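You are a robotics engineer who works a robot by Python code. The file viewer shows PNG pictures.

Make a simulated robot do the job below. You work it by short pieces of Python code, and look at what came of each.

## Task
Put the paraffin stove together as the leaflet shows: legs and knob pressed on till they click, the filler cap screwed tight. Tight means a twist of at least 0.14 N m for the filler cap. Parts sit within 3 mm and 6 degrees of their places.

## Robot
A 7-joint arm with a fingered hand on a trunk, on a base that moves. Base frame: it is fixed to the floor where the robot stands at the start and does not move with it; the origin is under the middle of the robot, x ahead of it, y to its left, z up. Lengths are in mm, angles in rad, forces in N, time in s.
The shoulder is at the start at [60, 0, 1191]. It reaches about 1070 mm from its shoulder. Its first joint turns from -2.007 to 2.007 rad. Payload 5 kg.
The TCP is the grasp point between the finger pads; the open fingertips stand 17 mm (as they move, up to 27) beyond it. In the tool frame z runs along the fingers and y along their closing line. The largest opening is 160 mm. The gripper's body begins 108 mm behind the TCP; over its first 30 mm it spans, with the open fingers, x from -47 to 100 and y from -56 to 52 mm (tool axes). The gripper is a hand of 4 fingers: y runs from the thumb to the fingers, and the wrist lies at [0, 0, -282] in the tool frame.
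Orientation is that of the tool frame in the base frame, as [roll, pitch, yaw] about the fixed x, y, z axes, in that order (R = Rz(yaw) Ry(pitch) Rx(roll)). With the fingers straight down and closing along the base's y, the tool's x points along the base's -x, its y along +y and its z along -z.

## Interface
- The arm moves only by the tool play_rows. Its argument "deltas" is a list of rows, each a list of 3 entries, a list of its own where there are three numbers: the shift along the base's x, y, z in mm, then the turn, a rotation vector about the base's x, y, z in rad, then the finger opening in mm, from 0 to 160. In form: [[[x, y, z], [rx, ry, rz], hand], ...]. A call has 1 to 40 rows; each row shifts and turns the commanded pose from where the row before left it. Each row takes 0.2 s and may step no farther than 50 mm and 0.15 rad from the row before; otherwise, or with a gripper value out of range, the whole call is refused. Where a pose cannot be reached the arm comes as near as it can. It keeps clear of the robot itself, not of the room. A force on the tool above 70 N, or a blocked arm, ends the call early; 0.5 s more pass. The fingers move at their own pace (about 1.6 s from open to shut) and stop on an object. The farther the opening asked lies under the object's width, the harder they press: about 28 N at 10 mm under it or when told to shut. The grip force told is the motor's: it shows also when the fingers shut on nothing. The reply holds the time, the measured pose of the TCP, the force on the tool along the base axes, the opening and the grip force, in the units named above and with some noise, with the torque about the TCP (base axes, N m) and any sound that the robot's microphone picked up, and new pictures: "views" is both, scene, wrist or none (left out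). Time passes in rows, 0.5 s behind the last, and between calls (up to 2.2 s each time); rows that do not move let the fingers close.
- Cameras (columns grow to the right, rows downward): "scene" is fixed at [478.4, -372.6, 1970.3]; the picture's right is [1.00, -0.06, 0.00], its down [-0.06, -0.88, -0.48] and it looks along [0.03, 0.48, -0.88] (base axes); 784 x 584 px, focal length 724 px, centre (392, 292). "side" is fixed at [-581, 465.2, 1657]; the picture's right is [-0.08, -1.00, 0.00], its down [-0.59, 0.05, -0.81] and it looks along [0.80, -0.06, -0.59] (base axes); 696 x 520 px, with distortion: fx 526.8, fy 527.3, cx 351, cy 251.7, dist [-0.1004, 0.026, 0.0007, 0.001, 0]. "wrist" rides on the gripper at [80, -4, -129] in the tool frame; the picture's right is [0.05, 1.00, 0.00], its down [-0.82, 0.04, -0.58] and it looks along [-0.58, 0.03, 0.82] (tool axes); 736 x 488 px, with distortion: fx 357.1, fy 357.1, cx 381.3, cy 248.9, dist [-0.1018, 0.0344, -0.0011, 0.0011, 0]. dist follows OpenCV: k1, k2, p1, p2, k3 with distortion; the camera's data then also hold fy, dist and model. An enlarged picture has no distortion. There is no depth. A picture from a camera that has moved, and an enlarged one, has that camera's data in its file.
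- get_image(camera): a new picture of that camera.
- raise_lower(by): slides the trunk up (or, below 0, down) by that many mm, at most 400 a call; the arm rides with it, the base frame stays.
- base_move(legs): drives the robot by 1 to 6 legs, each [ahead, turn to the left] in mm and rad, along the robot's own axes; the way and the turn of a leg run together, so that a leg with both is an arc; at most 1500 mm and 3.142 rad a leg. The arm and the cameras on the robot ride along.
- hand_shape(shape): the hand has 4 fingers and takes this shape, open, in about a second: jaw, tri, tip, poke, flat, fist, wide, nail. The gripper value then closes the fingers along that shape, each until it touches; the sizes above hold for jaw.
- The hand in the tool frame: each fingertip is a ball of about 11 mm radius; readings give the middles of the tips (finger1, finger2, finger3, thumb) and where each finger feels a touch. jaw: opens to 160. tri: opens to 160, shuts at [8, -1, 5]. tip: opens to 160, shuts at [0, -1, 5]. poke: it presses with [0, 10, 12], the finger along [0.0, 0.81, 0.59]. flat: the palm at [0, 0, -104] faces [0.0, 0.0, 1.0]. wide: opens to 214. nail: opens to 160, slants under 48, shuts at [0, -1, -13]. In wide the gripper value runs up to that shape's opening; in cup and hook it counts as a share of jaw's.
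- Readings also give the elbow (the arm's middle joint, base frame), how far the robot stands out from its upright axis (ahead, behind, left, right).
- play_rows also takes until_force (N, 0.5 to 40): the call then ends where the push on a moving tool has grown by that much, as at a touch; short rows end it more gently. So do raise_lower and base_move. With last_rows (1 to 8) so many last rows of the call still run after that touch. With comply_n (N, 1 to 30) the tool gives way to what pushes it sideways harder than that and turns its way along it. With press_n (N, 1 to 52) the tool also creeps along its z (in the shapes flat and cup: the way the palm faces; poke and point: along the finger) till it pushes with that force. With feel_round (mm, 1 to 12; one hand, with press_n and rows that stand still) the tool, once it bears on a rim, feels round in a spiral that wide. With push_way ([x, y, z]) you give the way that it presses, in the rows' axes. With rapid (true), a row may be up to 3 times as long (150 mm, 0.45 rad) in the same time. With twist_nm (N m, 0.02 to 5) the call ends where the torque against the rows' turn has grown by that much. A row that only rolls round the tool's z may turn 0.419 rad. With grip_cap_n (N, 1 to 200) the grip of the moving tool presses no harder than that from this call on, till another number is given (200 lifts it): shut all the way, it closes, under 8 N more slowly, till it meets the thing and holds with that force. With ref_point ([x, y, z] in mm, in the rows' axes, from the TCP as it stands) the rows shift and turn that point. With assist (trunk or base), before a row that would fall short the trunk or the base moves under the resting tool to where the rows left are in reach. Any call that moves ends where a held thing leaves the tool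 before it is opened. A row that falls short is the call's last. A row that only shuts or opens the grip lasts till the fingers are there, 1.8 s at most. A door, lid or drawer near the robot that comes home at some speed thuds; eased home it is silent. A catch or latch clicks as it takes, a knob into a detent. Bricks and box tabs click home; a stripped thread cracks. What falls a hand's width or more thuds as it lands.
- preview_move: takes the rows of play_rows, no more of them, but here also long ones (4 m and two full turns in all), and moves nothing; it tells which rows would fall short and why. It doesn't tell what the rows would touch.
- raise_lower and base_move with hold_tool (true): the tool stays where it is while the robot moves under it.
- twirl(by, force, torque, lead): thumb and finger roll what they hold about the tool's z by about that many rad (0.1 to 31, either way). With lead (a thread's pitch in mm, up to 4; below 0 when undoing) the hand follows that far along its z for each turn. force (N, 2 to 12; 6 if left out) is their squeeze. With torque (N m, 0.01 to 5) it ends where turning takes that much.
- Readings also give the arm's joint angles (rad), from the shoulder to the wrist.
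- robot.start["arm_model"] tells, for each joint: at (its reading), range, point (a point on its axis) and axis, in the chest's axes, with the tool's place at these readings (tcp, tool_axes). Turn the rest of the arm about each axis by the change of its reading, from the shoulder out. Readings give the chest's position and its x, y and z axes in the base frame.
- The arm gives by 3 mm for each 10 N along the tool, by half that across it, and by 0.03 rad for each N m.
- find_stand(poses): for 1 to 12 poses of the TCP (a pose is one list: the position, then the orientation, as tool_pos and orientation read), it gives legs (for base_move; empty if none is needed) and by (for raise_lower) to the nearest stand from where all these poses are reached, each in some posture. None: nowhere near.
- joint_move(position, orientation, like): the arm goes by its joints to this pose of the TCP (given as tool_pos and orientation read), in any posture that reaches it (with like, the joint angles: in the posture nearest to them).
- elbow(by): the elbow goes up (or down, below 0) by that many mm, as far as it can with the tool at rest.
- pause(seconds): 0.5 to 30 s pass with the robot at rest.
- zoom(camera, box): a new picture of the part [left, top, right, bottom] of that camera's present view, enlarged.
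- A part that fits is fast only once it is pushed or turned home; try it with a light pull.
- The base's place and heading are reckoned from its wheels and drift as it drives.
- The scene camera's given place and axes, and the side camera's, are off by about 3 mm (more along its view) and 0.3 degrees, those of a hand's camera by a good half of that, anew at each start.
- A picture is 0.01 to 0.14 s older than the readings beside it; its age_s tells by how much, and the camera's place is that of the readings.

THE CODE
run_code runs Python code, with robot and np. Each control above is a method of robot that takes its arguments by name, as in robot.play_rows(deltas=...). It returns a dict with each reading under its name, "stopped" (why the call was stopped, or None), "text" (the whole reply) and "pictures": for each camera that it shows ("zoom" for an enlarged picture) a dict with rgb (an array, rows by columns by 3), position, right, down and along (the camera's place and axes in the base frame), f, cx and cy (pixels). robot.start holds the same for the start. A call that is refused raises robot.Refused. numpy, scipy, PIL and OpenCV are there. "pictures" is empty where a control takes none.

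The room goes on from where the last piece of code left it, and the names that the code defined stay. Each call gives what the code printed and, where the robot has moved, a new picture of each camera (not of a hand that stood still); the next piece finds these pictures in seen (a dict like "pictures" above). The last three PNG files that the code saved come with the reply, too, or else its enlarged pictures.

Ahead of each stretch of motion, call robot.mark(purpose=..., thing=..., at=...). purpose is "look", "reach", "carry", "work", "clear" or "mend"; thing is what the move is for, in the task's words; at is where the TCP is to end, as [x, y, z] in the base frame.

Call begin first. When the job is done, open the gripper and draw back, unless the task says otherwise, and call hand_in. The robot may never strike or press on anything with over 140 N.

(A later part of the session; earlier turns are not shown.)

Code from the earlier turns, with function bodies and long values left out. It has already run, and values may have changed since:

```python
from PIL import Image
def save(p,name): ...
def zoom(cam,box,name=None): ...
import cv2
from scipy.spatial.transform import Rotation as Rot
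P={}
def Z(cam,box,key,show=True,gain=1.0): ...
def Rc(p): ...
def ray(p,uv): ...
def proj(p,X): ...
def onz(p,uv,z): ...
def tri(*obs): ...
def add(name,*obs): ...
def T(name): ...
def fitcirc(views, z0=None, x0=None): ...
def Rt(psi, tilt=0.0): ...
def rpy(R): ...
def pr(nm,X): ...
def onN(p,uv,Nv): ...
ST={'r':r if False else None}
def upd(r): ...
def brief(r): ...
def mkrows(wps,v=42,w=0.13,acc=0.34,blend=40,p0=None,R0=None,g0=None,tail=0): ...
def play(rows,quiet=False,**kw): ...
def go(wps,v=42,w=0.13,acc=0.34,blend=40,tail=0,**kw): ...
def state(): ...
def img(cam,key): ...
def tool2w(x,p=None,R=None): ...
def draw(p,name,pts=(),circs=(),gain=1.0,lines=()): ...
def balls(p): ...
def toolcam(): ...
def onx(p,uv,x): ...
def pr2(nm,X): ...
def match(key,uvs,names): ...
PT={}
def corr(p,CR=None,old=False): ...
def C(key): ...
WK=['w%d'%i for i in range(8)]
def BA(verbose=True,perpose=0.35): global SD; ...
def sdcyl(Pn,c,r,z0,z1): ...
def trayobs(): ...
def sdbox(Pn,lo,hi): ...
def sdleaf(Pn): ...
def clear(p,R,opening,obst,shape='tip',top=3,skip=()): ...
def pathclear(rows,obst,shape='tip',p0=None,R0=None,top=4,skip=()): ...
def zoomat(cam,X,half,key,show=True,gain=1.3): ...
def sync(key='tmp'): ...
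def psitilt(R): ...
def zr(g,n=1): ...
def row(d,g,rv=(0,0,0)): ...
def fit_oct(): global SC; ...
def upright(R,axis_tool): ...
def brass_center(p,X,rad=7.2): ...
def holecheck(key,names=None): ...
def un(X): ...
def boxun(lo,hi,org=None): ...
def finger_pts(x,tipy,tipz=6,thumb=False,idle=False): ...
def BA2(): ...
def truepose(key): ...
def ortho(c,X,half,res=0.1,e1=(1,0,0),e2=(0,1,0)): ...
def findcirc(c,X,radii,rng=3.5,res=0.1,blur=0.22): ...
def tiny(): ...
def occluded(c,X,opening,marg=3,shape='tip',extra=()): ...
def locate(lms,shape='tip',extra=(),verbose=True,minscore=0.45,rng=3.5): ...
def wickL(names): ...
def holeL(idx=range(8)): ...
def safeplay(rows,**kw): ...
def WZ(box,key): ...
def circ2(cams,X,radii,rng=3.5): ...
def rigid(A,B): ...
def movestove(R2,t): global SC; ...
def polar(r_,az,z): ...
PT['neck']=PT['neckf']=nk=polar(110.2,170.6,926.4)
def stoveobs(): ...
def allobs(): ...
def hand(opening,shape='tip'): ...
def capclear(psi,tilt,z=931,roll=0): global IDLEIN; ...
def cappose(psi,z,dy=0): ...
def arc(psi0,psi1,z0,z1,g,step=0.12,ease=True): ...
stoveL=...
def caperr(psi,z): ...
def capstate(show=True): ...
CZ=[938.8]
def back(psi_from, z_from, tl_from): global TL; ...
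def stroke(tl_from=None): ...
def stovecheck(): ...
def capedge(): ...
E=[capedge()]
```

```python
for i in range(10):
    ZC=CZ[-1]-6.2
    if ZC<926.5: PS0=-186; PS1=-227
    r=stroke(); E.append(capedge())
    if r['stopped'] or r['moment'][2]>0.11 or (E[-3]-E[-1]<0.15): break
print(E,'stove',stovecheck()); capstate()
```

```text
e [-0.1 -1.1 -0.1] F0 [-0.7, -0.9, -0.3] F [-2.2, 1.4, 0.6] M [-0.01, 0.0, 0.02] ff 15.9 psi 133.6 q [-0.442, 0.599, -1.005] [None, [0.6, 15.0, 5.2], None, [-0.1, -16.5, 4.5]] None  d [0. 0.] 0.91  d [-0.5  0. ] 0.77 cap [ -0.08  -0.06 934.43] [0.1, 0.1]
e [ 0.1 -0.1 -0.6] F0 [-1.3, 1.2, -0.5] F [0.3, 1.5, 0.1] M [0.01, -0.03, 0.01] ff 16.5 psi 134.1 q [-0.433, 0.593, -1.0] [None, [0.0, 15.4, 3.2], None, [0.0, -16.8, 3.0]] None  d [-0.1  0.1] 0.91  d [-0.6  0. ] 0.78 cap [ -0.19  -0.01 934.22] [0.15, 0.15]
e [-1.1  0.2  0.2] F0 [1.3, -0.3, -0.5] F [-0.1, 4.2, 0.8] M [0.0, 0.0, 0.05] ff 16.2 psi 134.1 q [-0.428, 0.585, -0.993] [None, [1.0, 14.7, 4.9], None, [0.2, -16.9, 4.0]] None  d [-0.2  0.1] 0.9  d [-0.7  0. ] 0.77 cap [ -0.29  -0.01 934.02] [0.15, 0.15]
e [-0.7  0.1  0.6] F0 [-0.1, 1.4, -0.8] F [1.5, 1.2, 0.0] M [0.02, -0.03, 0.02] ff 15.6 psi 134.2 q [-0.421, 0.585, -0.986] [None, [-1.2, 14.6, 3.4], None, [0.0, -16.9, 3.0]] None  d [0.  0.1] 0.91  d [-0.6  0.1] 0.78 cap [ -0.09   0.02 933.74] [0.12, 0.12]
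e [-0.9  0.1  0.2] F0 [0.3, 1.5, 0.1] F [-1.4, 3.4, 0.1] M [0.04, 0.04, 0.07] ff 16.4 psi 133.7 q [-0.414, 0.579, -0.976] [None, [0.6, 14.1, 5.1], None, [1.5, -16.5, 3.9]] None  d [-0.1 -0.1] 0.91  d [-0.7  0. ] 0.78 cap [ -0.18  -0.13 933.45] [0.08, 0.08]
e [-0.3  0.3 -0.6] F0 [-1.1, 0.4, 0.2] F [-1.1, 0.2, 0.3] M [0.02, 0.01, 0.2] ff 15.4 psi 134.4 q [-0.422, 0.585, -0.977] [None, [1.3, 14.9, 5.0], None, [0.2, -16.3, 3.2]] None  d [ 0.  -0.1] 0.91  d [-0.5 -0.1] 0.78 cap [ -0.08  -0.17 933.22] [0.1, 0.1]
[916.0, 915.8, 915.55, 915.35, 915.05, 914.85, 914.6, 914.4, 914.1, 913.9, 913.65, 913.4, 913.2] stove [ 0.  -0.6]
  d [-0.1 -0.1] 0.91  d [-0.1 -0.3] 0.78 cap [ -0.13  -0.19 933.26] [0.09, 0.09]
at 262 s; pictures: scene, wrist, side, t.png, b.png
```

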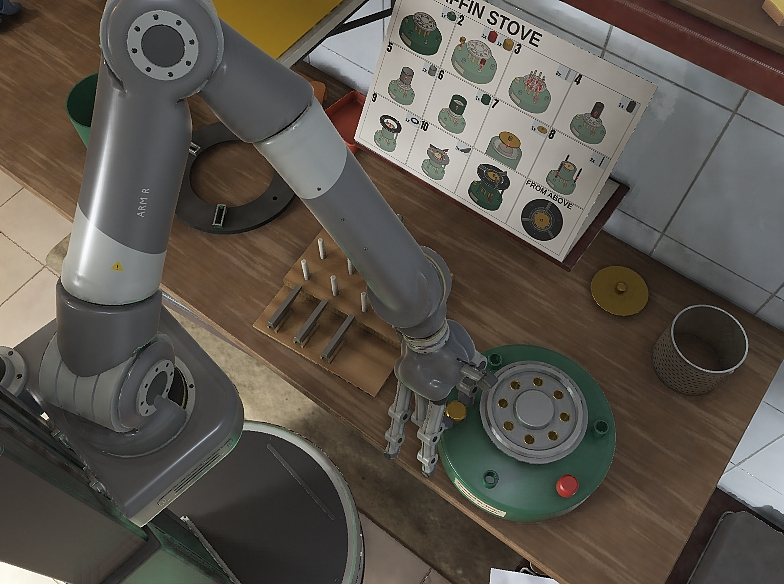

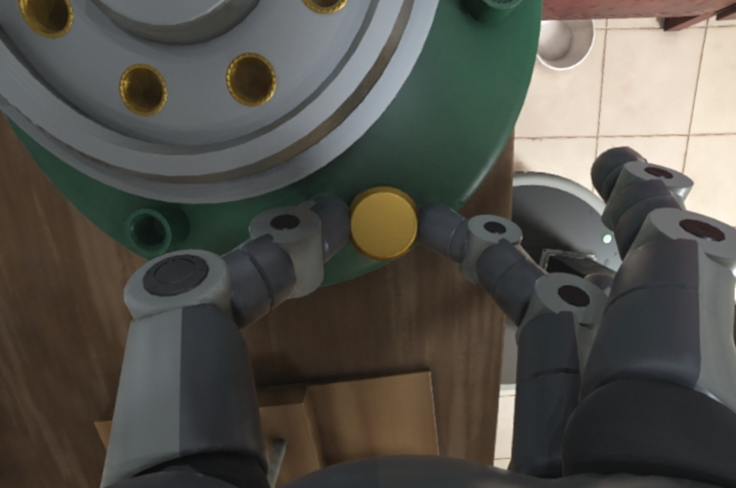

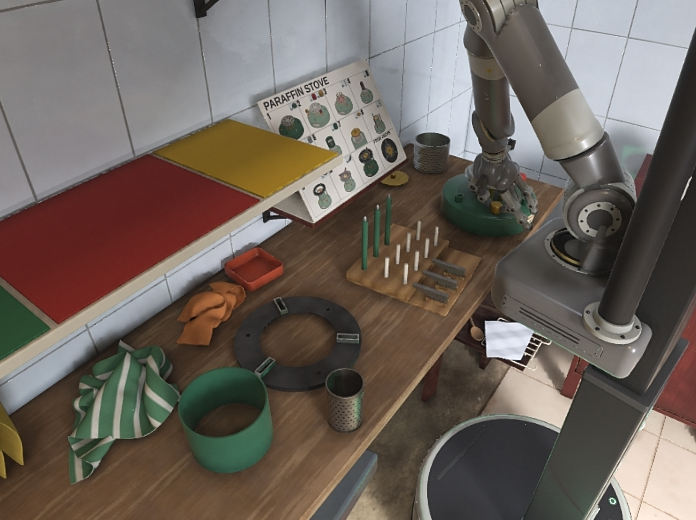

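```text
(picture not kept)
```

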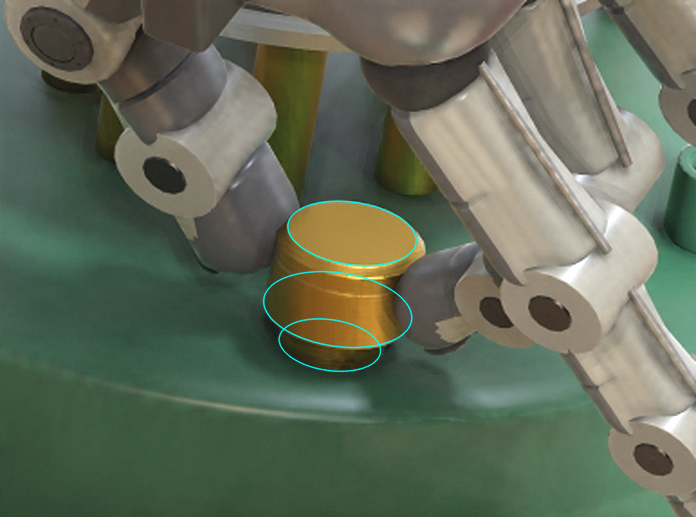

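```python
r=play(arc(PS1,PS1-2.2,ZC,ZC,22,step=0.02,ease=False)+zr(22,2),twist_nm=0.06)
print(r['moment'],capedge(),stovecheck())
```

```text
t 262.9 pos [594.2, -15.6, 931.5] psi 132.4 z [ 0.23 -0.26 -0.94] F [-0.9, 3.9, 0.1] M [-0.01, 0.03, 0.23] w 29.7 ff 15.9 stop None
    mean force: [-0.82, 3.12, 0.02]
    fingertips: [[30.1, 94.0, 3.6], [0.1, 23.4, 5.4], [-30.0, 109.0, -1.7], [0.4, -26.3, 3.0]]
    touch: [-, [0.3, 14.8, 3.7], -, [0.2, -16.8, 2.9]]
    joint angles: [-0.436, 0.6, -0.993, 2.37, 0.565, 0.344, 1.977]
    joints allow a turn about the tool's z of: [1.745, -6.283]
    stops so far: 1
[-0.01, 0.03, 0.23] 913.2 [ 0.  -0.6]
at 263 s; pictures: scene, wrist, side, 591_zoom.png, 592_zoom.png
```

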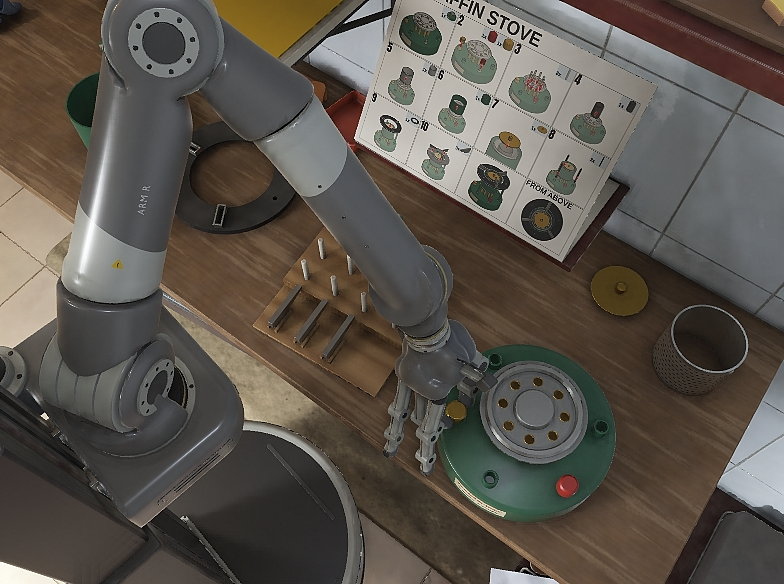

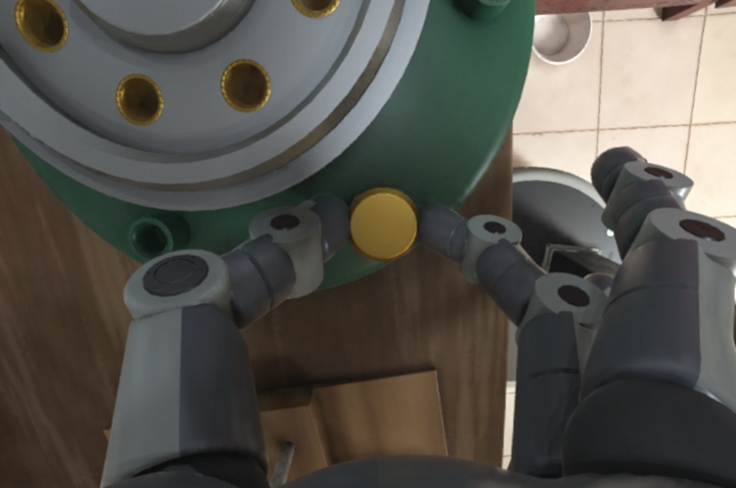

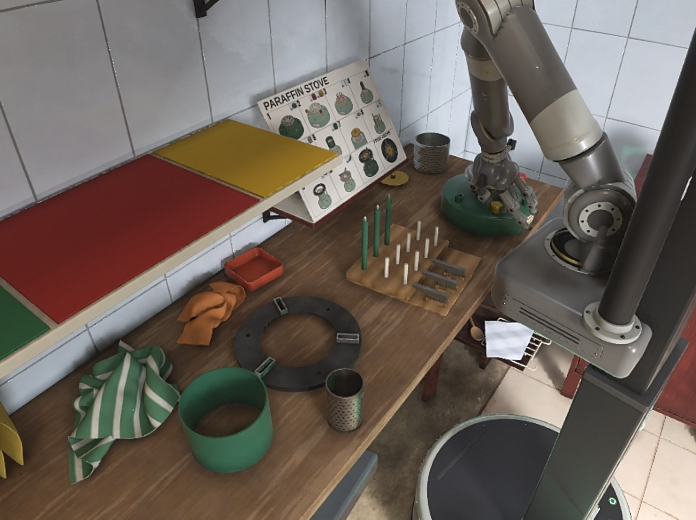

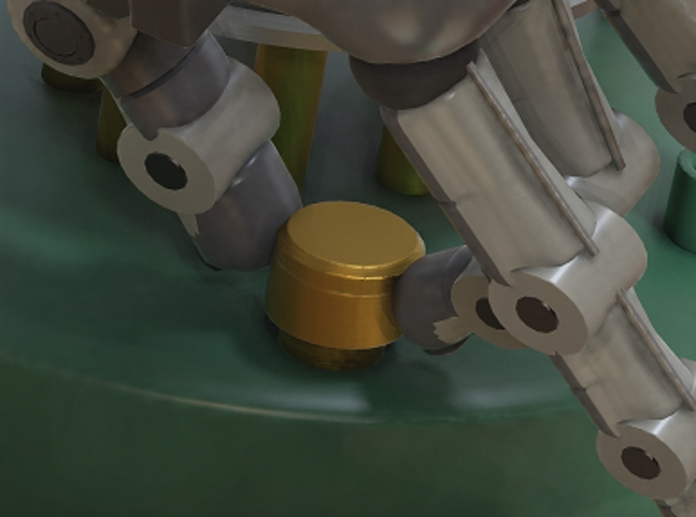

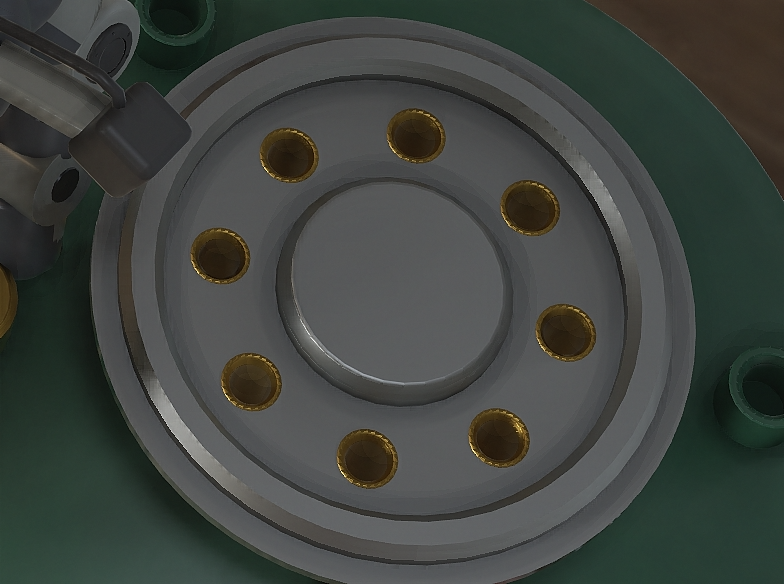

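```python
_so=stoveobs
SEATED={}
def stoveobs():
    o=_so(); o['cap']=(PT['neck'],16,900,933.3)
    for h,z in SEATED.items(): o['wick'+h]=(PT[h],4.6,960,z)
    return o
REM=list(WK); LEGS=['leg0','leg1','leg2']
def trayobs():
    o={w:(PT[w],4.8,860,PT[w][2]) for w in REM}; o.update({l:(PT[l],7,860,PT[l][2]) for l in LEGS}); return o
RW=Rt(-125); PINW=np.array([0,-0.4,5.]); GD=6.0   # pinch depth under the wick's top
def wickpose(w,dz=0): return PT[w]+[0,0,-GD+dz]-RW@PINW
robot.mark(purpose='clear',thing='filler cap',at=[575.,0.,990.])
r=play(zr(39,1),quiet=True); locate(stoveL(),verbose=False)
p0=ST['p'].copy()
rows=mkrows([(p0+[-4,4,40],Rt(-222,-18),39),(p0+[-25,50,70],Rt(-175,-8),28),(wickpose('w7',55),RW,22),(wickpose('w7',25),RW,22)],v=35,blend=25)
print(len(rows),pathclear(rows,allobs(),top=5))
robot.mark(purpose='reach',thing='wick',at=[float(x) for x in wickpose('w7')])
r=safeplay(rows)
def trayL():
    L=wickL(REM)
    for w in WK:
        if w not in REM: L['hole'+w]=(np.array([PT[w][0],PT[w][1],865.3]),(5.25,))
    return L
locate(trayL()); print(ST['p']-wickpose('w7'),psitilt(ST['R']))
c=WZ([290,130,470,270],'w11'); draw(c,'a.png',circs=balls(c)+[(PT['w7'],3.4),(PT['w7']*[1,1,0]+[0,0,865.3],5.25)],gain=1.4)
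```

```text
19 [(2.9, 0, 'f2', 'cap'), (3.1, 0, 'th', 'cap'), (6.2, 0, 'th', 'plate'), (11.1, 0, 'th', 'tank'), (11.2, 0, 'f2', 'tank')]
t 268.5 pos [515.1, 163.2, 944.7] psi -125.1 z [-0.  0. -1.] F [-0.3, 0.7, 0.9] M [-0.01, -0.01, -0.02] w 22.3 ff 0.1 stop None
    fingertips: [[30.0, 121.7, -11.9], [-0.1, 21.9, 7.1], [-29.8, 125.7, -14.8], [-0.5, -24.1, 4.0]]
    joint angles: [-0.297, 0.375, -0.534, 2.281, 0.19, 0.656, 0.63]
    joints allow a turn about the tool's z of: [4.014, -4.712]
    stops so far: 1
locate [-1.25  0.7  -0.27 -0.11 -0.38  0.75] [('w1', 0.54, 0.1), ('w2', 0.57, 0.04), ('w3', 0.6, 0.28), ('w4', 0.56, 0.24), ('w5', 0.58, 0.11), ('w6', 0.49, 0.25), ('w7', 0.46, 0.31)]
[-0.34  1.28 23.91] (np.float64(-124.91540635447319), np.float64(-0.08864687845651256), np.float64(-0.18446568897525745))
at 269 s; pictures: scene, wrist, side, t.png, a.png
```

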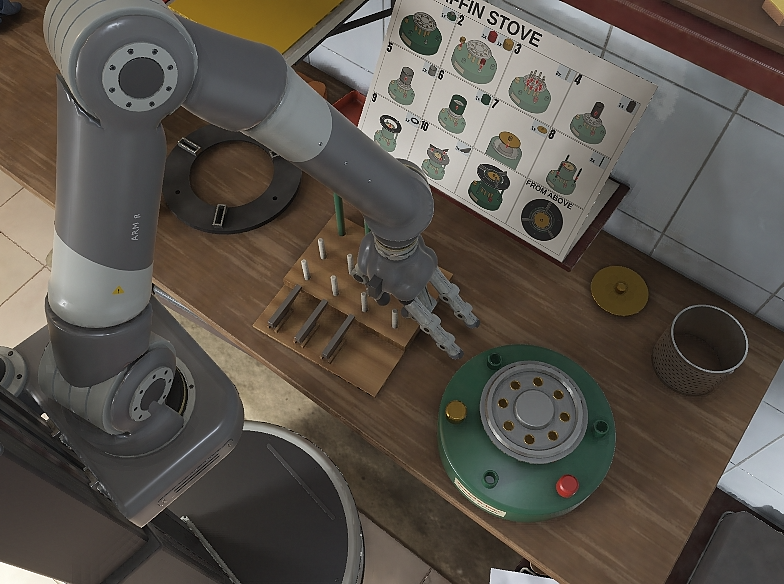

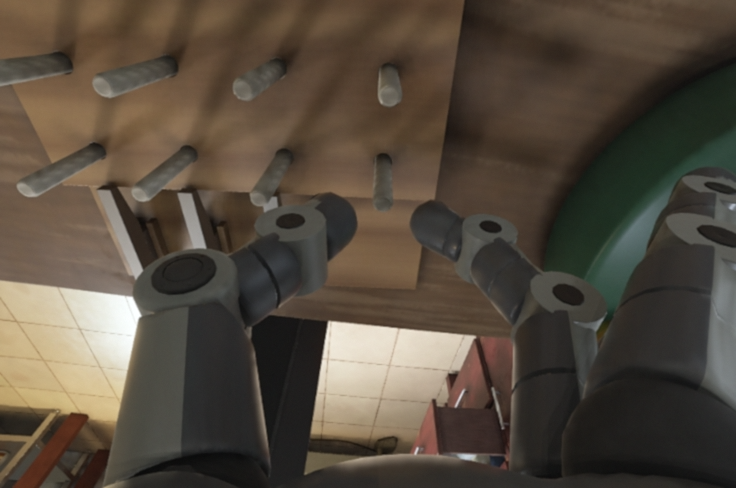

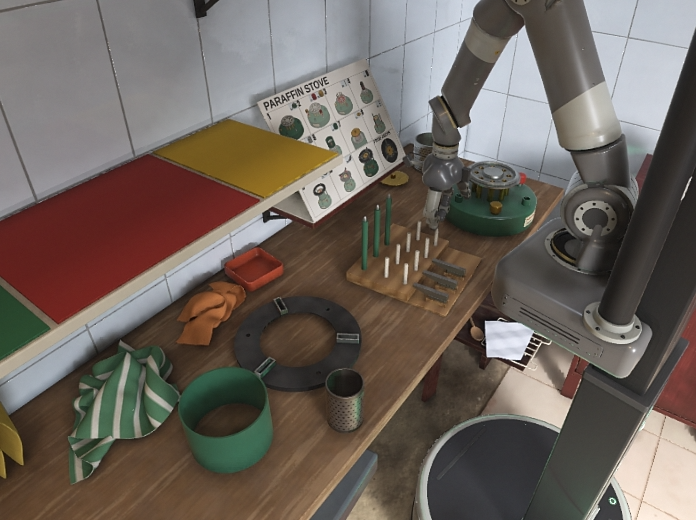

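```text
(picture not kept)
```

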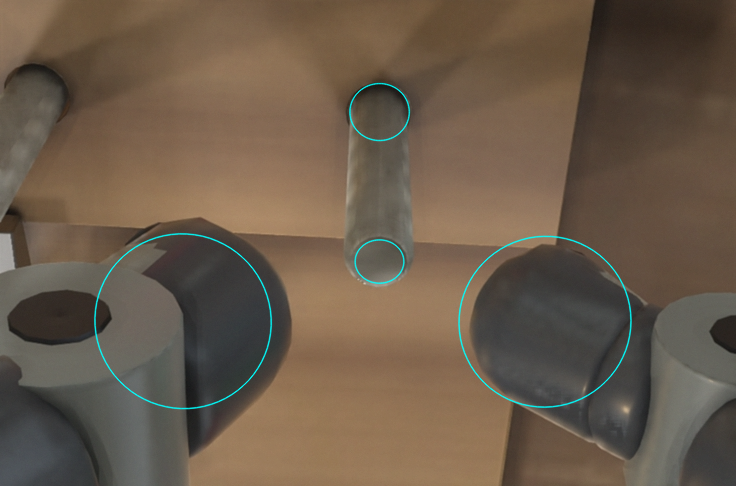

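```python
PINW=np.array([-0.2,0.3,5.]); WLEN=76.
def pickwick(w):
    tg=wickpose(w); e=tg-ST['p']
    rows=mkrows([(tg+[0,0,12],RW,22),(tg,RW,22)],v=9,acc=0.8,blend=4)
    r=play(rows+zr(22,1)+zr(0,1),grip_cap_n=9,quiet=True)
    print('pick',w,'w',r['grip_width'],'ff',r['finger_force'],'F',r['contact_force'],r['fingertips'][1],r['fingertips'][3],r.get('touch'))
    locate(wickL([x for x in REM if x!=w]),verbose=False); print('  err',(ST['p']-tg).round(2))
    return r
r=pickwick('w7')
c=WZ([310,130,455,260],'w11'); draw(c,'a.png',circs=[(PT['w7'],3.4),(PT['w7']*[1,1,0]+[0,0,865.3],5.25)],gain=1.6)
zoomat('side',PT['w7']-[0,0,15],28,'d7',gain=1.4)
```

```text
pick w7 w 6.1 ff 9.1 F [1.8, -0.6, -0.7] [-0.2, 11.8, 5.8] [0.1, -16.0, 4.0] [None, [0.7, 3.8, 5.7], None, [1.3, -5.9, 3.0]]
  err [-1.25  0.24 -0.13]
at 271 s; pictures: scene, wrist, side, t.png, a.png, d7.png
```

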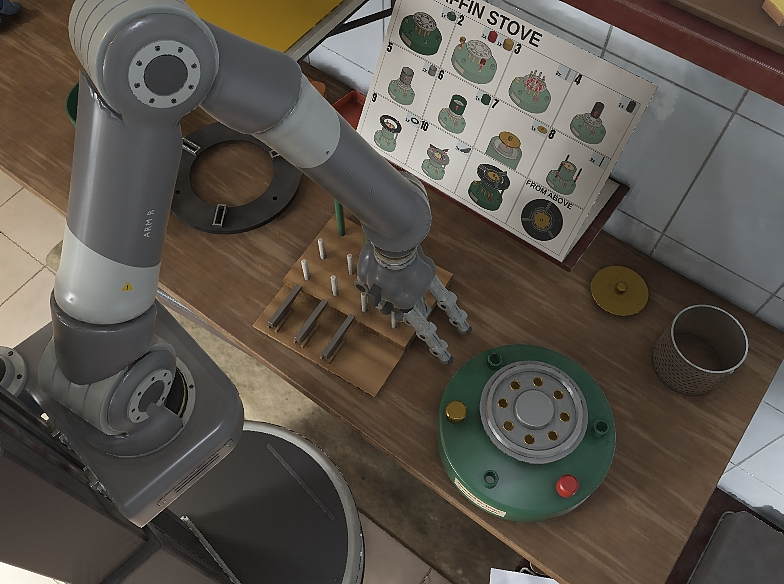

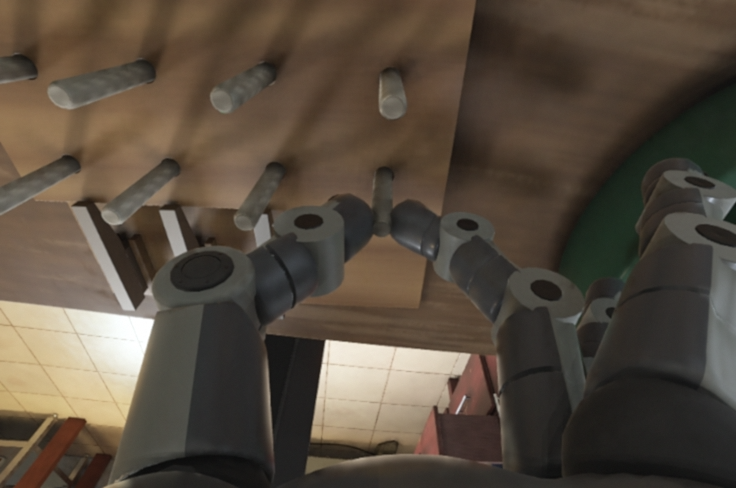

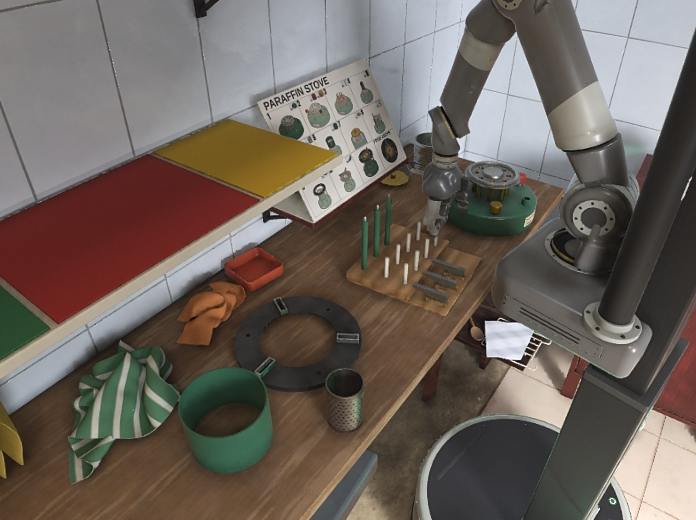

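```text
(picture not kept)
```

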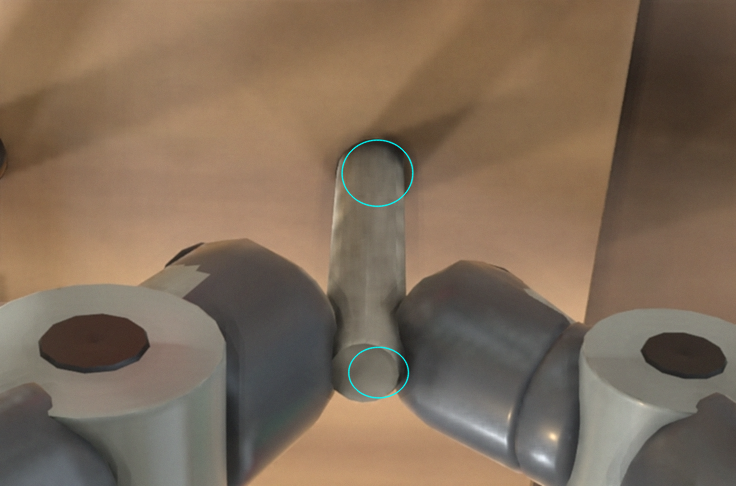

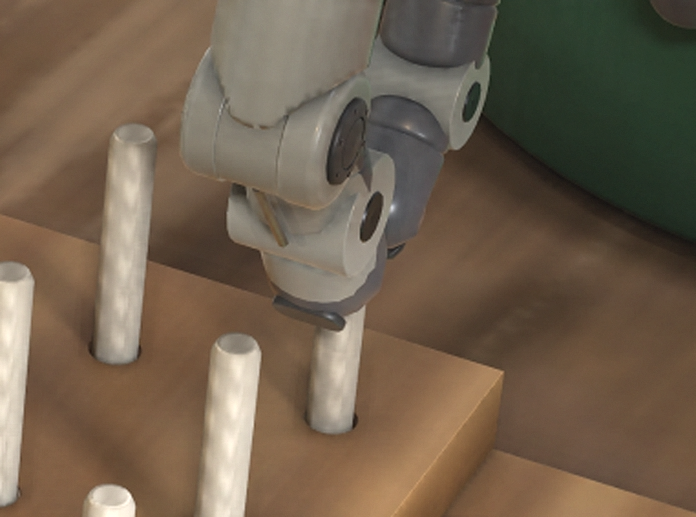

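```python
def carrywick(w,h,psi):
    REM.remove(w); p0=ST['p'].copy(); R0=ST['R']; Rh=Rt(psi)
    hv=PT[h]*[1,1,0]+[0,0,1046]-Rh@PINW*[1,1,0]
    d=(hv-p0)*[1,1,0]; dn=d/np.linalg.norm(d)
    Rm=Rot.from_rotvec(Rot.from_matrix(Rh@R0.T).as_rotvec()*0.15).as_matrix()@R0
    rows=mkrows([(p0+[0,0,62],R0),(p0+dn*35+[0,0,128],Rm),(hv-dn*25+[0,0,24],Rh),(hv,Rh)],v=45,blend=30,acc=0.3)
    pc_=pathclear(rows,allobs(),top=3)
    robot.mark(purpose='carry',thing='wick',at=[float(hv[0]),float(hv[1]),997.])
    r=safeplay(rows,quiet=True); print('carry',len(rows),pc_[1:],'w',r['grip_width'],'ff',r['finger_force'],r['fingertips'][1],r['fingertips'][3],r.get('touch'))
    return hv
def wickextra(): return [list(tool2w([0,0,z]))+[6] for z in range(0,80,5)]
hv=carrywick('w7','H5',-150)
locate(stoveL(),extra=wickextra()); print(ST['p']-hv,psitilt(ST['R']))
wt=tool2w([0.3,0.1,-1]); wb=tool2w([0.3,0.1,-1+WLEN])
c=WZ([320,130,445,250],'w11'); draw(c,'a.png',circs=[(wt,3.4),(wb+[0,0,1.2],4.5),(PT['H5'],7.75)],gain=1.4)
q=zoomat('side',(wt+wb)/2,32,'d7',show=False); draw(C('d7'),'b.png',circs=[(wt,3.4),(wb+[0,0,1.2],4.5),(PT['H5'],7.75)],gain=1.3)
```

```text
carry 13 [(21.2, 0, 'f3', 'tank'), (32.3, 0, 'f1', 'tank')] w 4.7 ff 3.4 [0.2, 12.0, 6.6] [0.6, -17.4, 3.7] [None, [1.4, 4.1, 5.8], None, [1.0, -5.6, 4.6]]
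locate [ 0.36  0.76 -1.04  0.56 -0.58 -0.09] [('H1', 0.9, 0.13), ('H4', 0.88, 0.12), ('H6', 0.92, 0.15), ('sockB', 0.55, 0.07), ('sockC', 0.69, 0.1)]
[ 0.09 -1.5   1.87] (np.float64(-150.24886668005112), np.float64(0.21486682594623396), np.float64(0.08315798680824993))
at 274 s; pictures: scene, wrist, side, t.png, a.png, b.png
```

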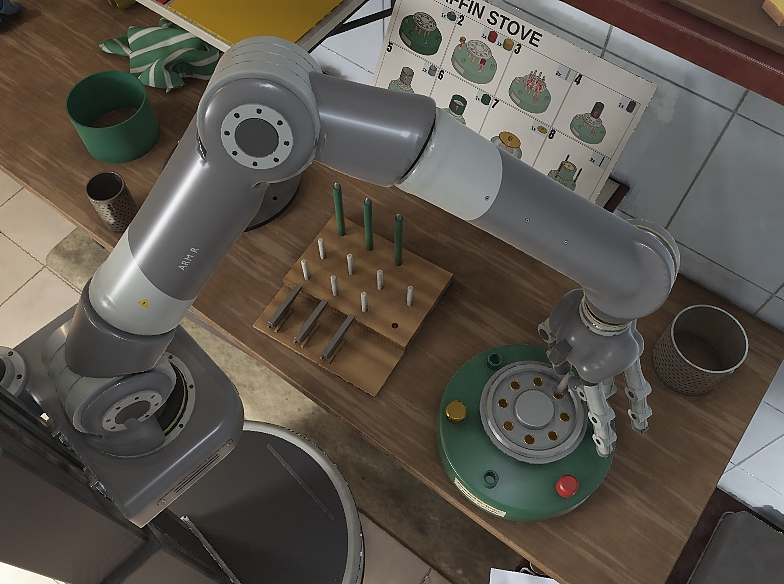

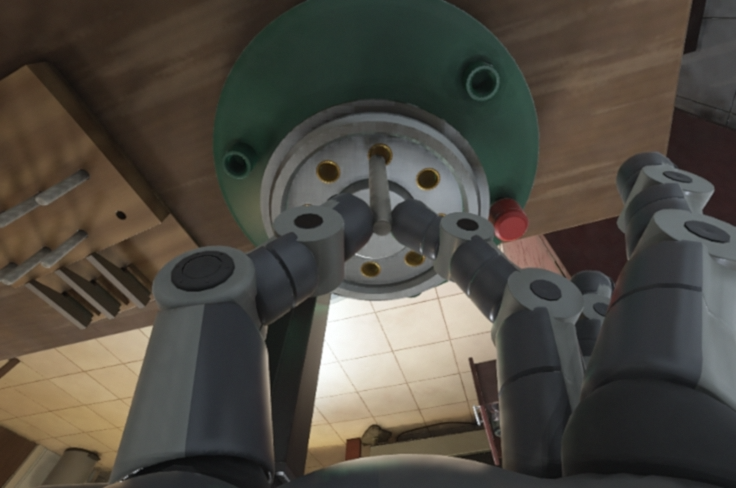

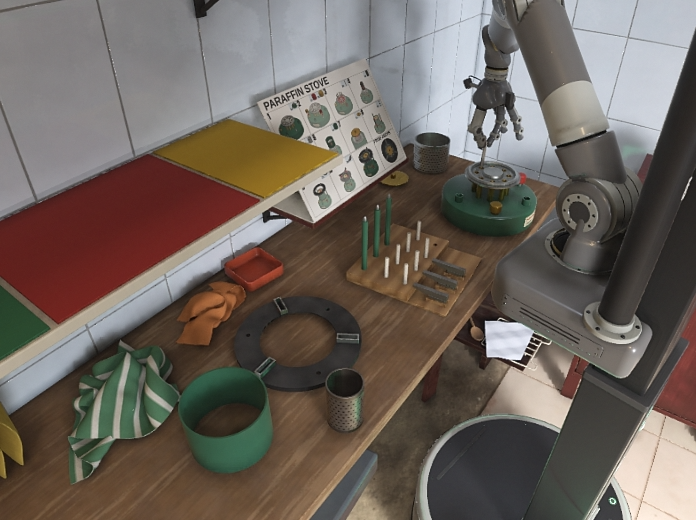

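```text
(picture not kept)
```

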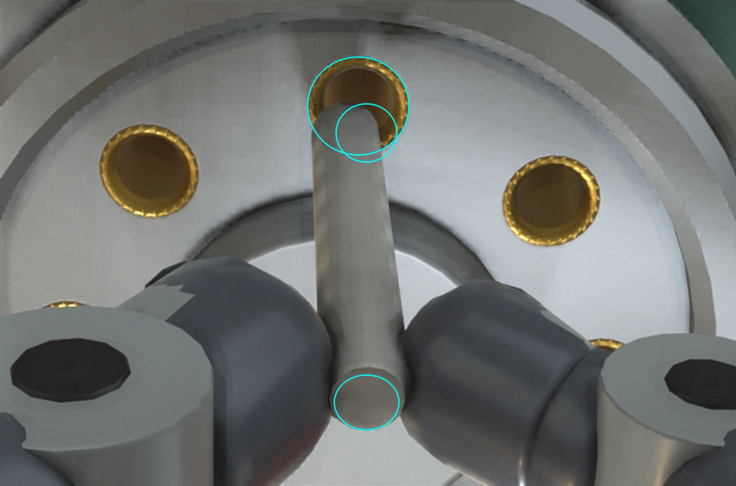

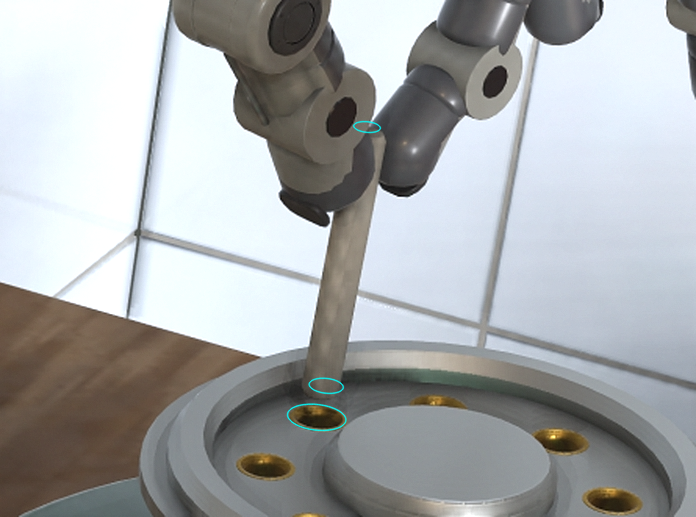

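```python
def gradimg(c,blur=1.3):
    im=cv2.GaussianBlur(np.sqrt(np.asarray(c['rgb']).astype(np.float32)),(0,0),blur)
    return cv2.Sobel(im,cv2.CV_32F,1,0)/8,cv2.Sobel(im,cv2.CV_32F,0,1)/8
def edgescore(c,G,uv,nr):
    m=(uv-0.5).astype(np.float32); gx=cv2.remap(G[0],m[None,:,0],m[None,:,1],cv2.INTER_LINEAR)[0]; gy=cv2.remap(G[1],m[None,:,0],m[None,:,1],cv2.INTER_LINEAR)[0]
    gn=np.linalg.norm(gx*nr[:,:1]+gy*nr[:,1:],axis=1); gt=np.linalg.norm(-gx*nr[:,1:]+gy*nr[:,:1],axis=1)
    v=np.maximum(gn-gt,0); return float(np.mean(v/(v+0.15)))
def rodcurves(c,A,B,rad,s0=0.3,s1=0.97,endback=1.2):
    ax=(B-A)/np.linalg.norm(B-A); o=np.array(c['position']); v=o-B; v=v-ax*(v@ax); D=np.linalg.norm(v); v/=D; w_=np.cross(ax,v)
    ca=rad/D; sa=np.sqrt(1-ca*ca); out=[]
    s=np.linspace(s0,s1,24)[:,None]
    for sg in (1,-1):
        uv=proj(c,A+(B-A)*s+rad*(ca*v+sg*sa*w_)); t=uv[-1]-uv[0]; t/=np.linalg.norm(t); out.append((uv,np.tile([-t[1],t[0]],(len(uv),1))))
    a=np.linspace(-1.15,1.15,16)[:,None]; uv=proj(c,B-ax*endback+rad*(np.cos(a)*v+np.sin(a)*w_)); t=np.gradient(uv,axis=0); t/=np.linalg.norm(t,axis=1)[:,None]
    out.append((uv,np.stack([-t[:,1],t[:,0]],1))); return out
def rodfit(cams,A,L,rad,rng=7,s0=0.3,wts=None,verbose=False):
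    Gs=[gradimg(c) for c in cams]; ex,ey=ST['R'][:,0]*[1,1,0],ST['R'][:,1]*[1,1,0]; ex/=np.linalg.norm(ex); ey/=np.linalg.norm(ey)
    def ends(x):
        A_=A+x[2]*ex+x[3]*ey; B=A+x[0]*ex+x[1]*ey; B[2]=A[2]-L-x[4]; return A_,B
    def sc(x,det=False):
        A_,B=ends(x); t=[]
        for c,G in zip(cams,Gs):
            t+=[edgescore(c,G,*cv_) for cv_ in rodcurves(c,A_,B,rad,s0)]
        if det: return np.round(t,2)
        return np.dot(t,wts or [1,1,1,0.7,0.7,0.4][:len(t)])-0.03*(x[2]**2+x[3]**2)-0.02*x[4]**2
    x=np.zeros(5); best=-1
    for dy in np.arange(-rng,rng+.1,0.4):
        for dx in np.arange(-rng,rng+.1,0.7):
            s=sc([dx,dy,0,0,0])
            if s>best: best,x=s,np.array([dx,dy,0,0,0.])
    from scipy.optimize import minimize
    s=minimize(lambda x:-sc(x),x,method='Nelder-Mead',options=dict(initial_simplex=np.vstack([x,x+0.5*np.eye(5)]),xatol=0.03,fatol=1e-3,maxfev=400))
    if verbose: print('rod',s.x.round(2),sc(s.x,True))
    return ends(s.x)+(sc(s.x,True),)
def drawrod(c,name,A,B,rad,gain=1.4,circs=()):
    im=np.clip(np.asarray(c['rgb'])*gain,0,255).astype(np.uint8).copy()
    for uv,_ in rodcurves(c,A,B,rad,0.1,1.0): cv2.polylines(im,[np.round((uv-0.5)*16).astype(np.int32)],False,(0,255,255),1,cv2.LINE_AA,4)
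    return im
def pair(ims,name='a.png',scale=0.6):
    h=min(i.shape[0] for i in ims); im=np.hstack([i[:h] for i in ims]); Image.fromarray(cv2.resize(im,None,fx=scale,fy=scale,interpolation=cv2.INTER_AREA)).save(name)
cw=corr(P['w11']); cd=C('d7')
for rad in (4.5,4.75,5.0):
    A,B,s=rodfit([cw,cd],wt,77.5,rad,verbose=True)
A,B,s=rodfit([cw,cd],wt,77.5,4.75); print(A-PT['H5'],B-PT['H5'])
pair([drawrod(cw,'',A,B,4.75),drawrod(cd,'',A,B,4.75)],scale=0.8)
```

```text
rod [-0.69 -2.88 -0.4   0.65  0.02] [0.82 0.19 0.66 0.73 0.73 0.41]
rod [-0.99 -3.14 -0.11  0.15 -0.25] [0.74 0.68 0.71 0.79 0.77 0.37]
rod [-1.35 -3.1  -0.24  0.13 -0.01] [0.8  0.83 0.73 0.78 0.8  0.26]
[ 0.4  -1.26 84.04] [-1.99  1.15  6.79]
at 274 s; pictures: a.png
```

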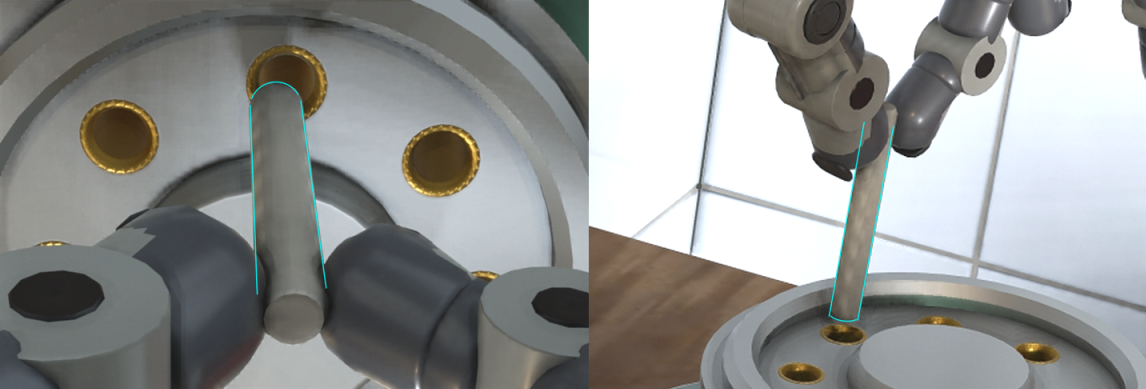

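```python
def insertwick(h,A,B,zrel=997.):
    At=ST['R'].T@(A-ST['p']); Bt=ST['R'].T@(B-ST['p']); Rn=upright(ST['R'],At-Bt)
    p1=PT[h]+[0,0,1.5]-Rn@Bt; p2=p1.copy(); p2[2]=zrel
    rows=mkrows([(p1,Rn)],v=4,w=0.03,acc=1.0)+mkrows([(p2,Rn)],v=5,acc=1.5,p0=p1,R0=Rn)
    r=play(rows,until_force=3,quiet=True)
    print('insert',h,r['tool_pos'],'F',r['contact_force'],'w',r['grip_width'],'ff',r['finger_force'],r['stopped'])
    return r,At,Bt
A,B,s=rodfit([cw,cd],wt,77.5,5.0)
r,At,Bt=insertwick('H5',A,B)
locate(stoveL(),extra=wickextra()); print(tool2w(At)-PT['H5'])
zoomat('side',PT['H5']+[0,0,10],32,'d7',gain=1.3)
```

```text
t 277.5 pos [743.6, -12.7, 999.5] psi -150.3 z [ 0.03 -0.03 -1.  ] F [-1.2, -0.9, -0.2] M [-0.02, 0.04, 0.02] w 5.3 ff 5.0 stop stopped in row 13: the force on the tool changed by as much as was asked; the commanded pose now lies on the row's line, as far along as the tool got
    fingertips: [[29.8, 101.6, 1.1], [0.2, 12.0, 6.6], [-30.7, 100.9, 0.6], [0.7, -15.7, 4.5]]
    touch: [-, [1.2, 4.2, 6.4], -, [0.6, -5.6, 3.6]]
    joint angles: [0.147, 0.654, -0.681, 1.707, 0.168, 1.072, 0.469]
    joints allow a turn about the tool's z of: [4.014, -4.189]
    stops so far: 1
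    stopped in row 13: the force on the tool changed by as much as was asked; the commanded pose now lies on the row's line, as far along as the tool got
insert H5 [743.6, -12.7, 999.5] F [-1.2, -0.9, -0.2] w 5.3 ff 5.0 stopped in row 13: the force on the tool changed by as much as was asked; the commanded pose now lies on the row's line, as far along as the tool got
locate [ 1.61  1.58 -1.01  1.83 -1.02  0.75] [('H0', 0.7, 0.26), ('H1', 0.85, 0.19), ('H2', 0.88, 0.09), ('sockB', 0.56, 0.87), ('sockC', 0.67, 0.26)]
[ 0.9   0.86 36.29]
at 278 s; pictures: scene, wrist, side, t.png, d7.png
```

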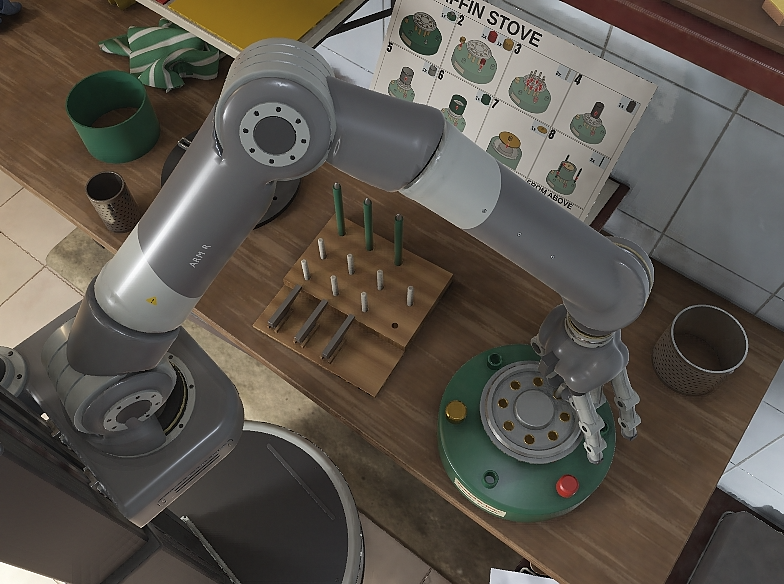

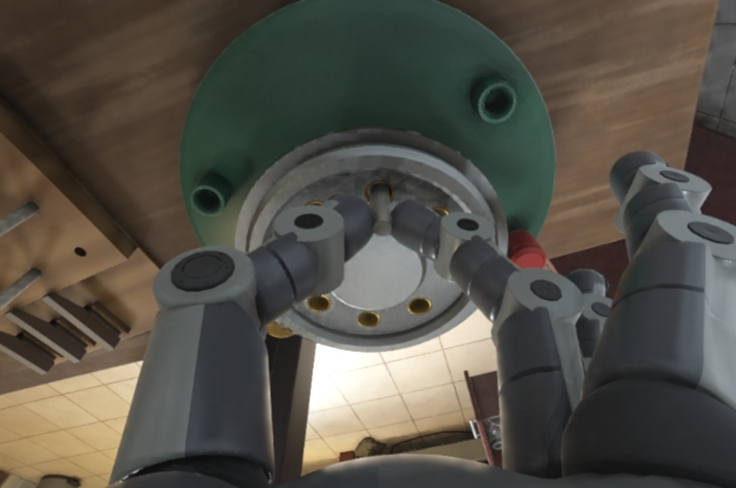

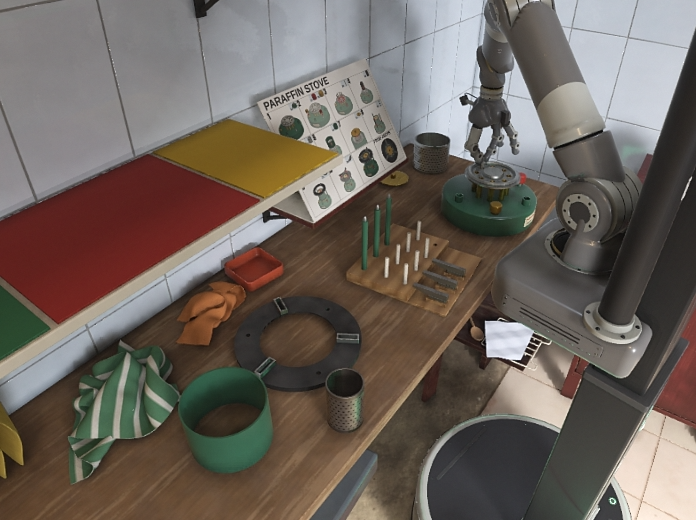

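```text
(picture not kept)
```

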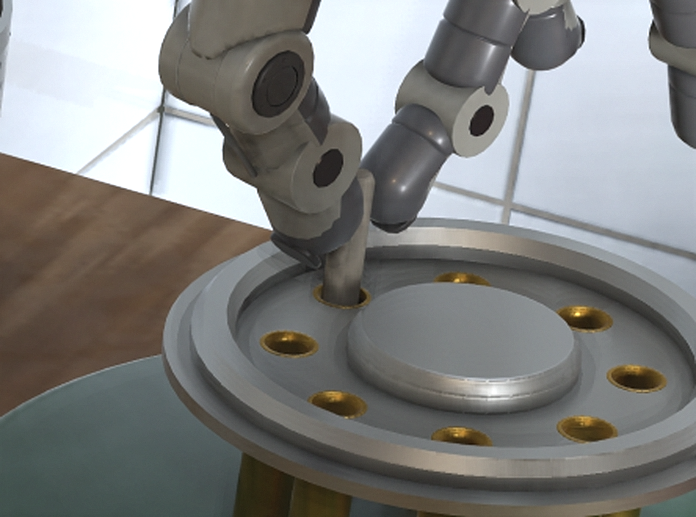

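```python
robot.mark(purpose='clear',thing='wick',at=[float(x) for x in ST['p']+[0,0,20]])
r=play(zr(22,1),quiet=True); print(r['contact_force'],r.get('heard'))
locate(stoveL(),verbose=False)
def wicktop(h,zs=np.arange(966,1006,1.0)):
    c=WZ([320,150,445,260],'w11'); q=zoomat('side',PT[h]+[0,0,15],28,'d7',show=False); cd=C('d7')
    sc=[(findcirc(cd,PT[h]*[1,1,0]+[0,0,z],(3.7,4.9),rng=1.0)[1]+findcirc(c,PT[h]*[1,1,0]+[0,0,z],(3.7,4.9),rng=0.8)[1],z) for z in zs]
    return max(sc),c,cd
b,c,cd=wicktop('H5'); print(b); X=PT['H5']*[1,1,0]+[0,0,b[1]]
draw(c,'a.png',circs=[(X,3.7)],gain=1.4); draw(cd,'b.png',circs=[(X,3.7)],gain=1.3)
```

```text
[0.5, 0.4, 0.4] None
(0.6923593580722809, np.float64(980.0))
at 279 s; pictures: scene, wrist, side, t.png, a.png, b.png
```

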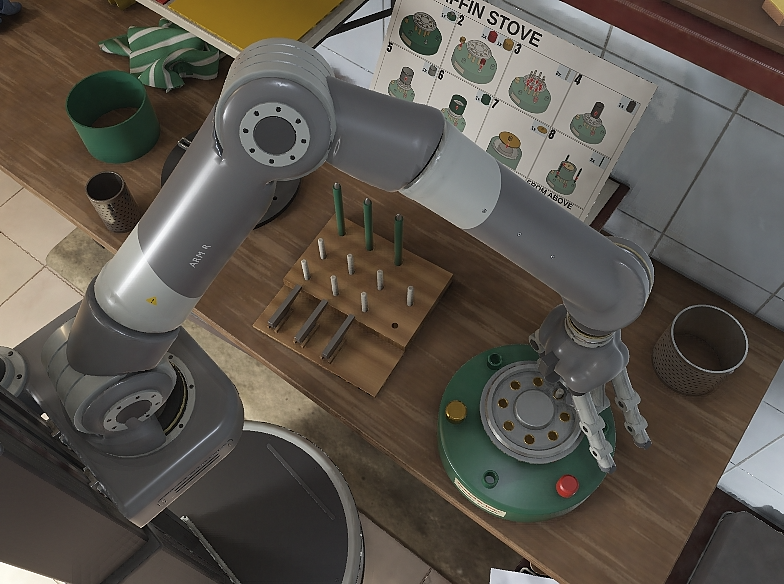

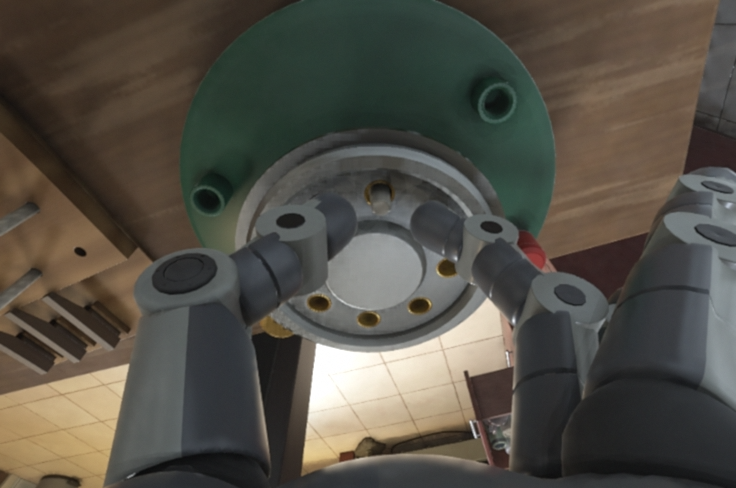

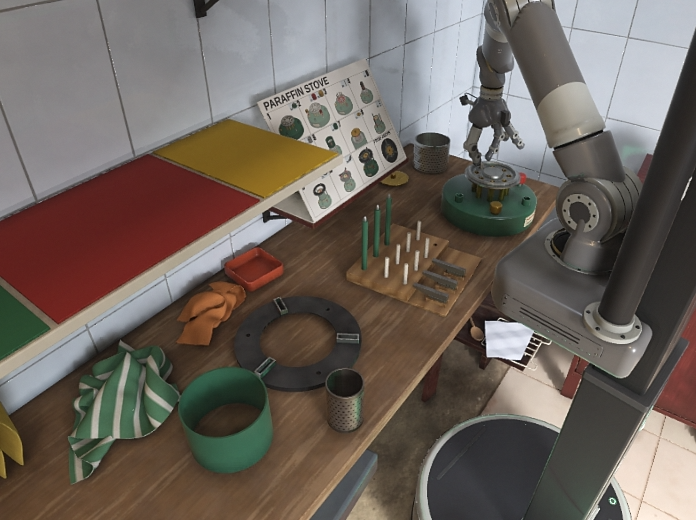

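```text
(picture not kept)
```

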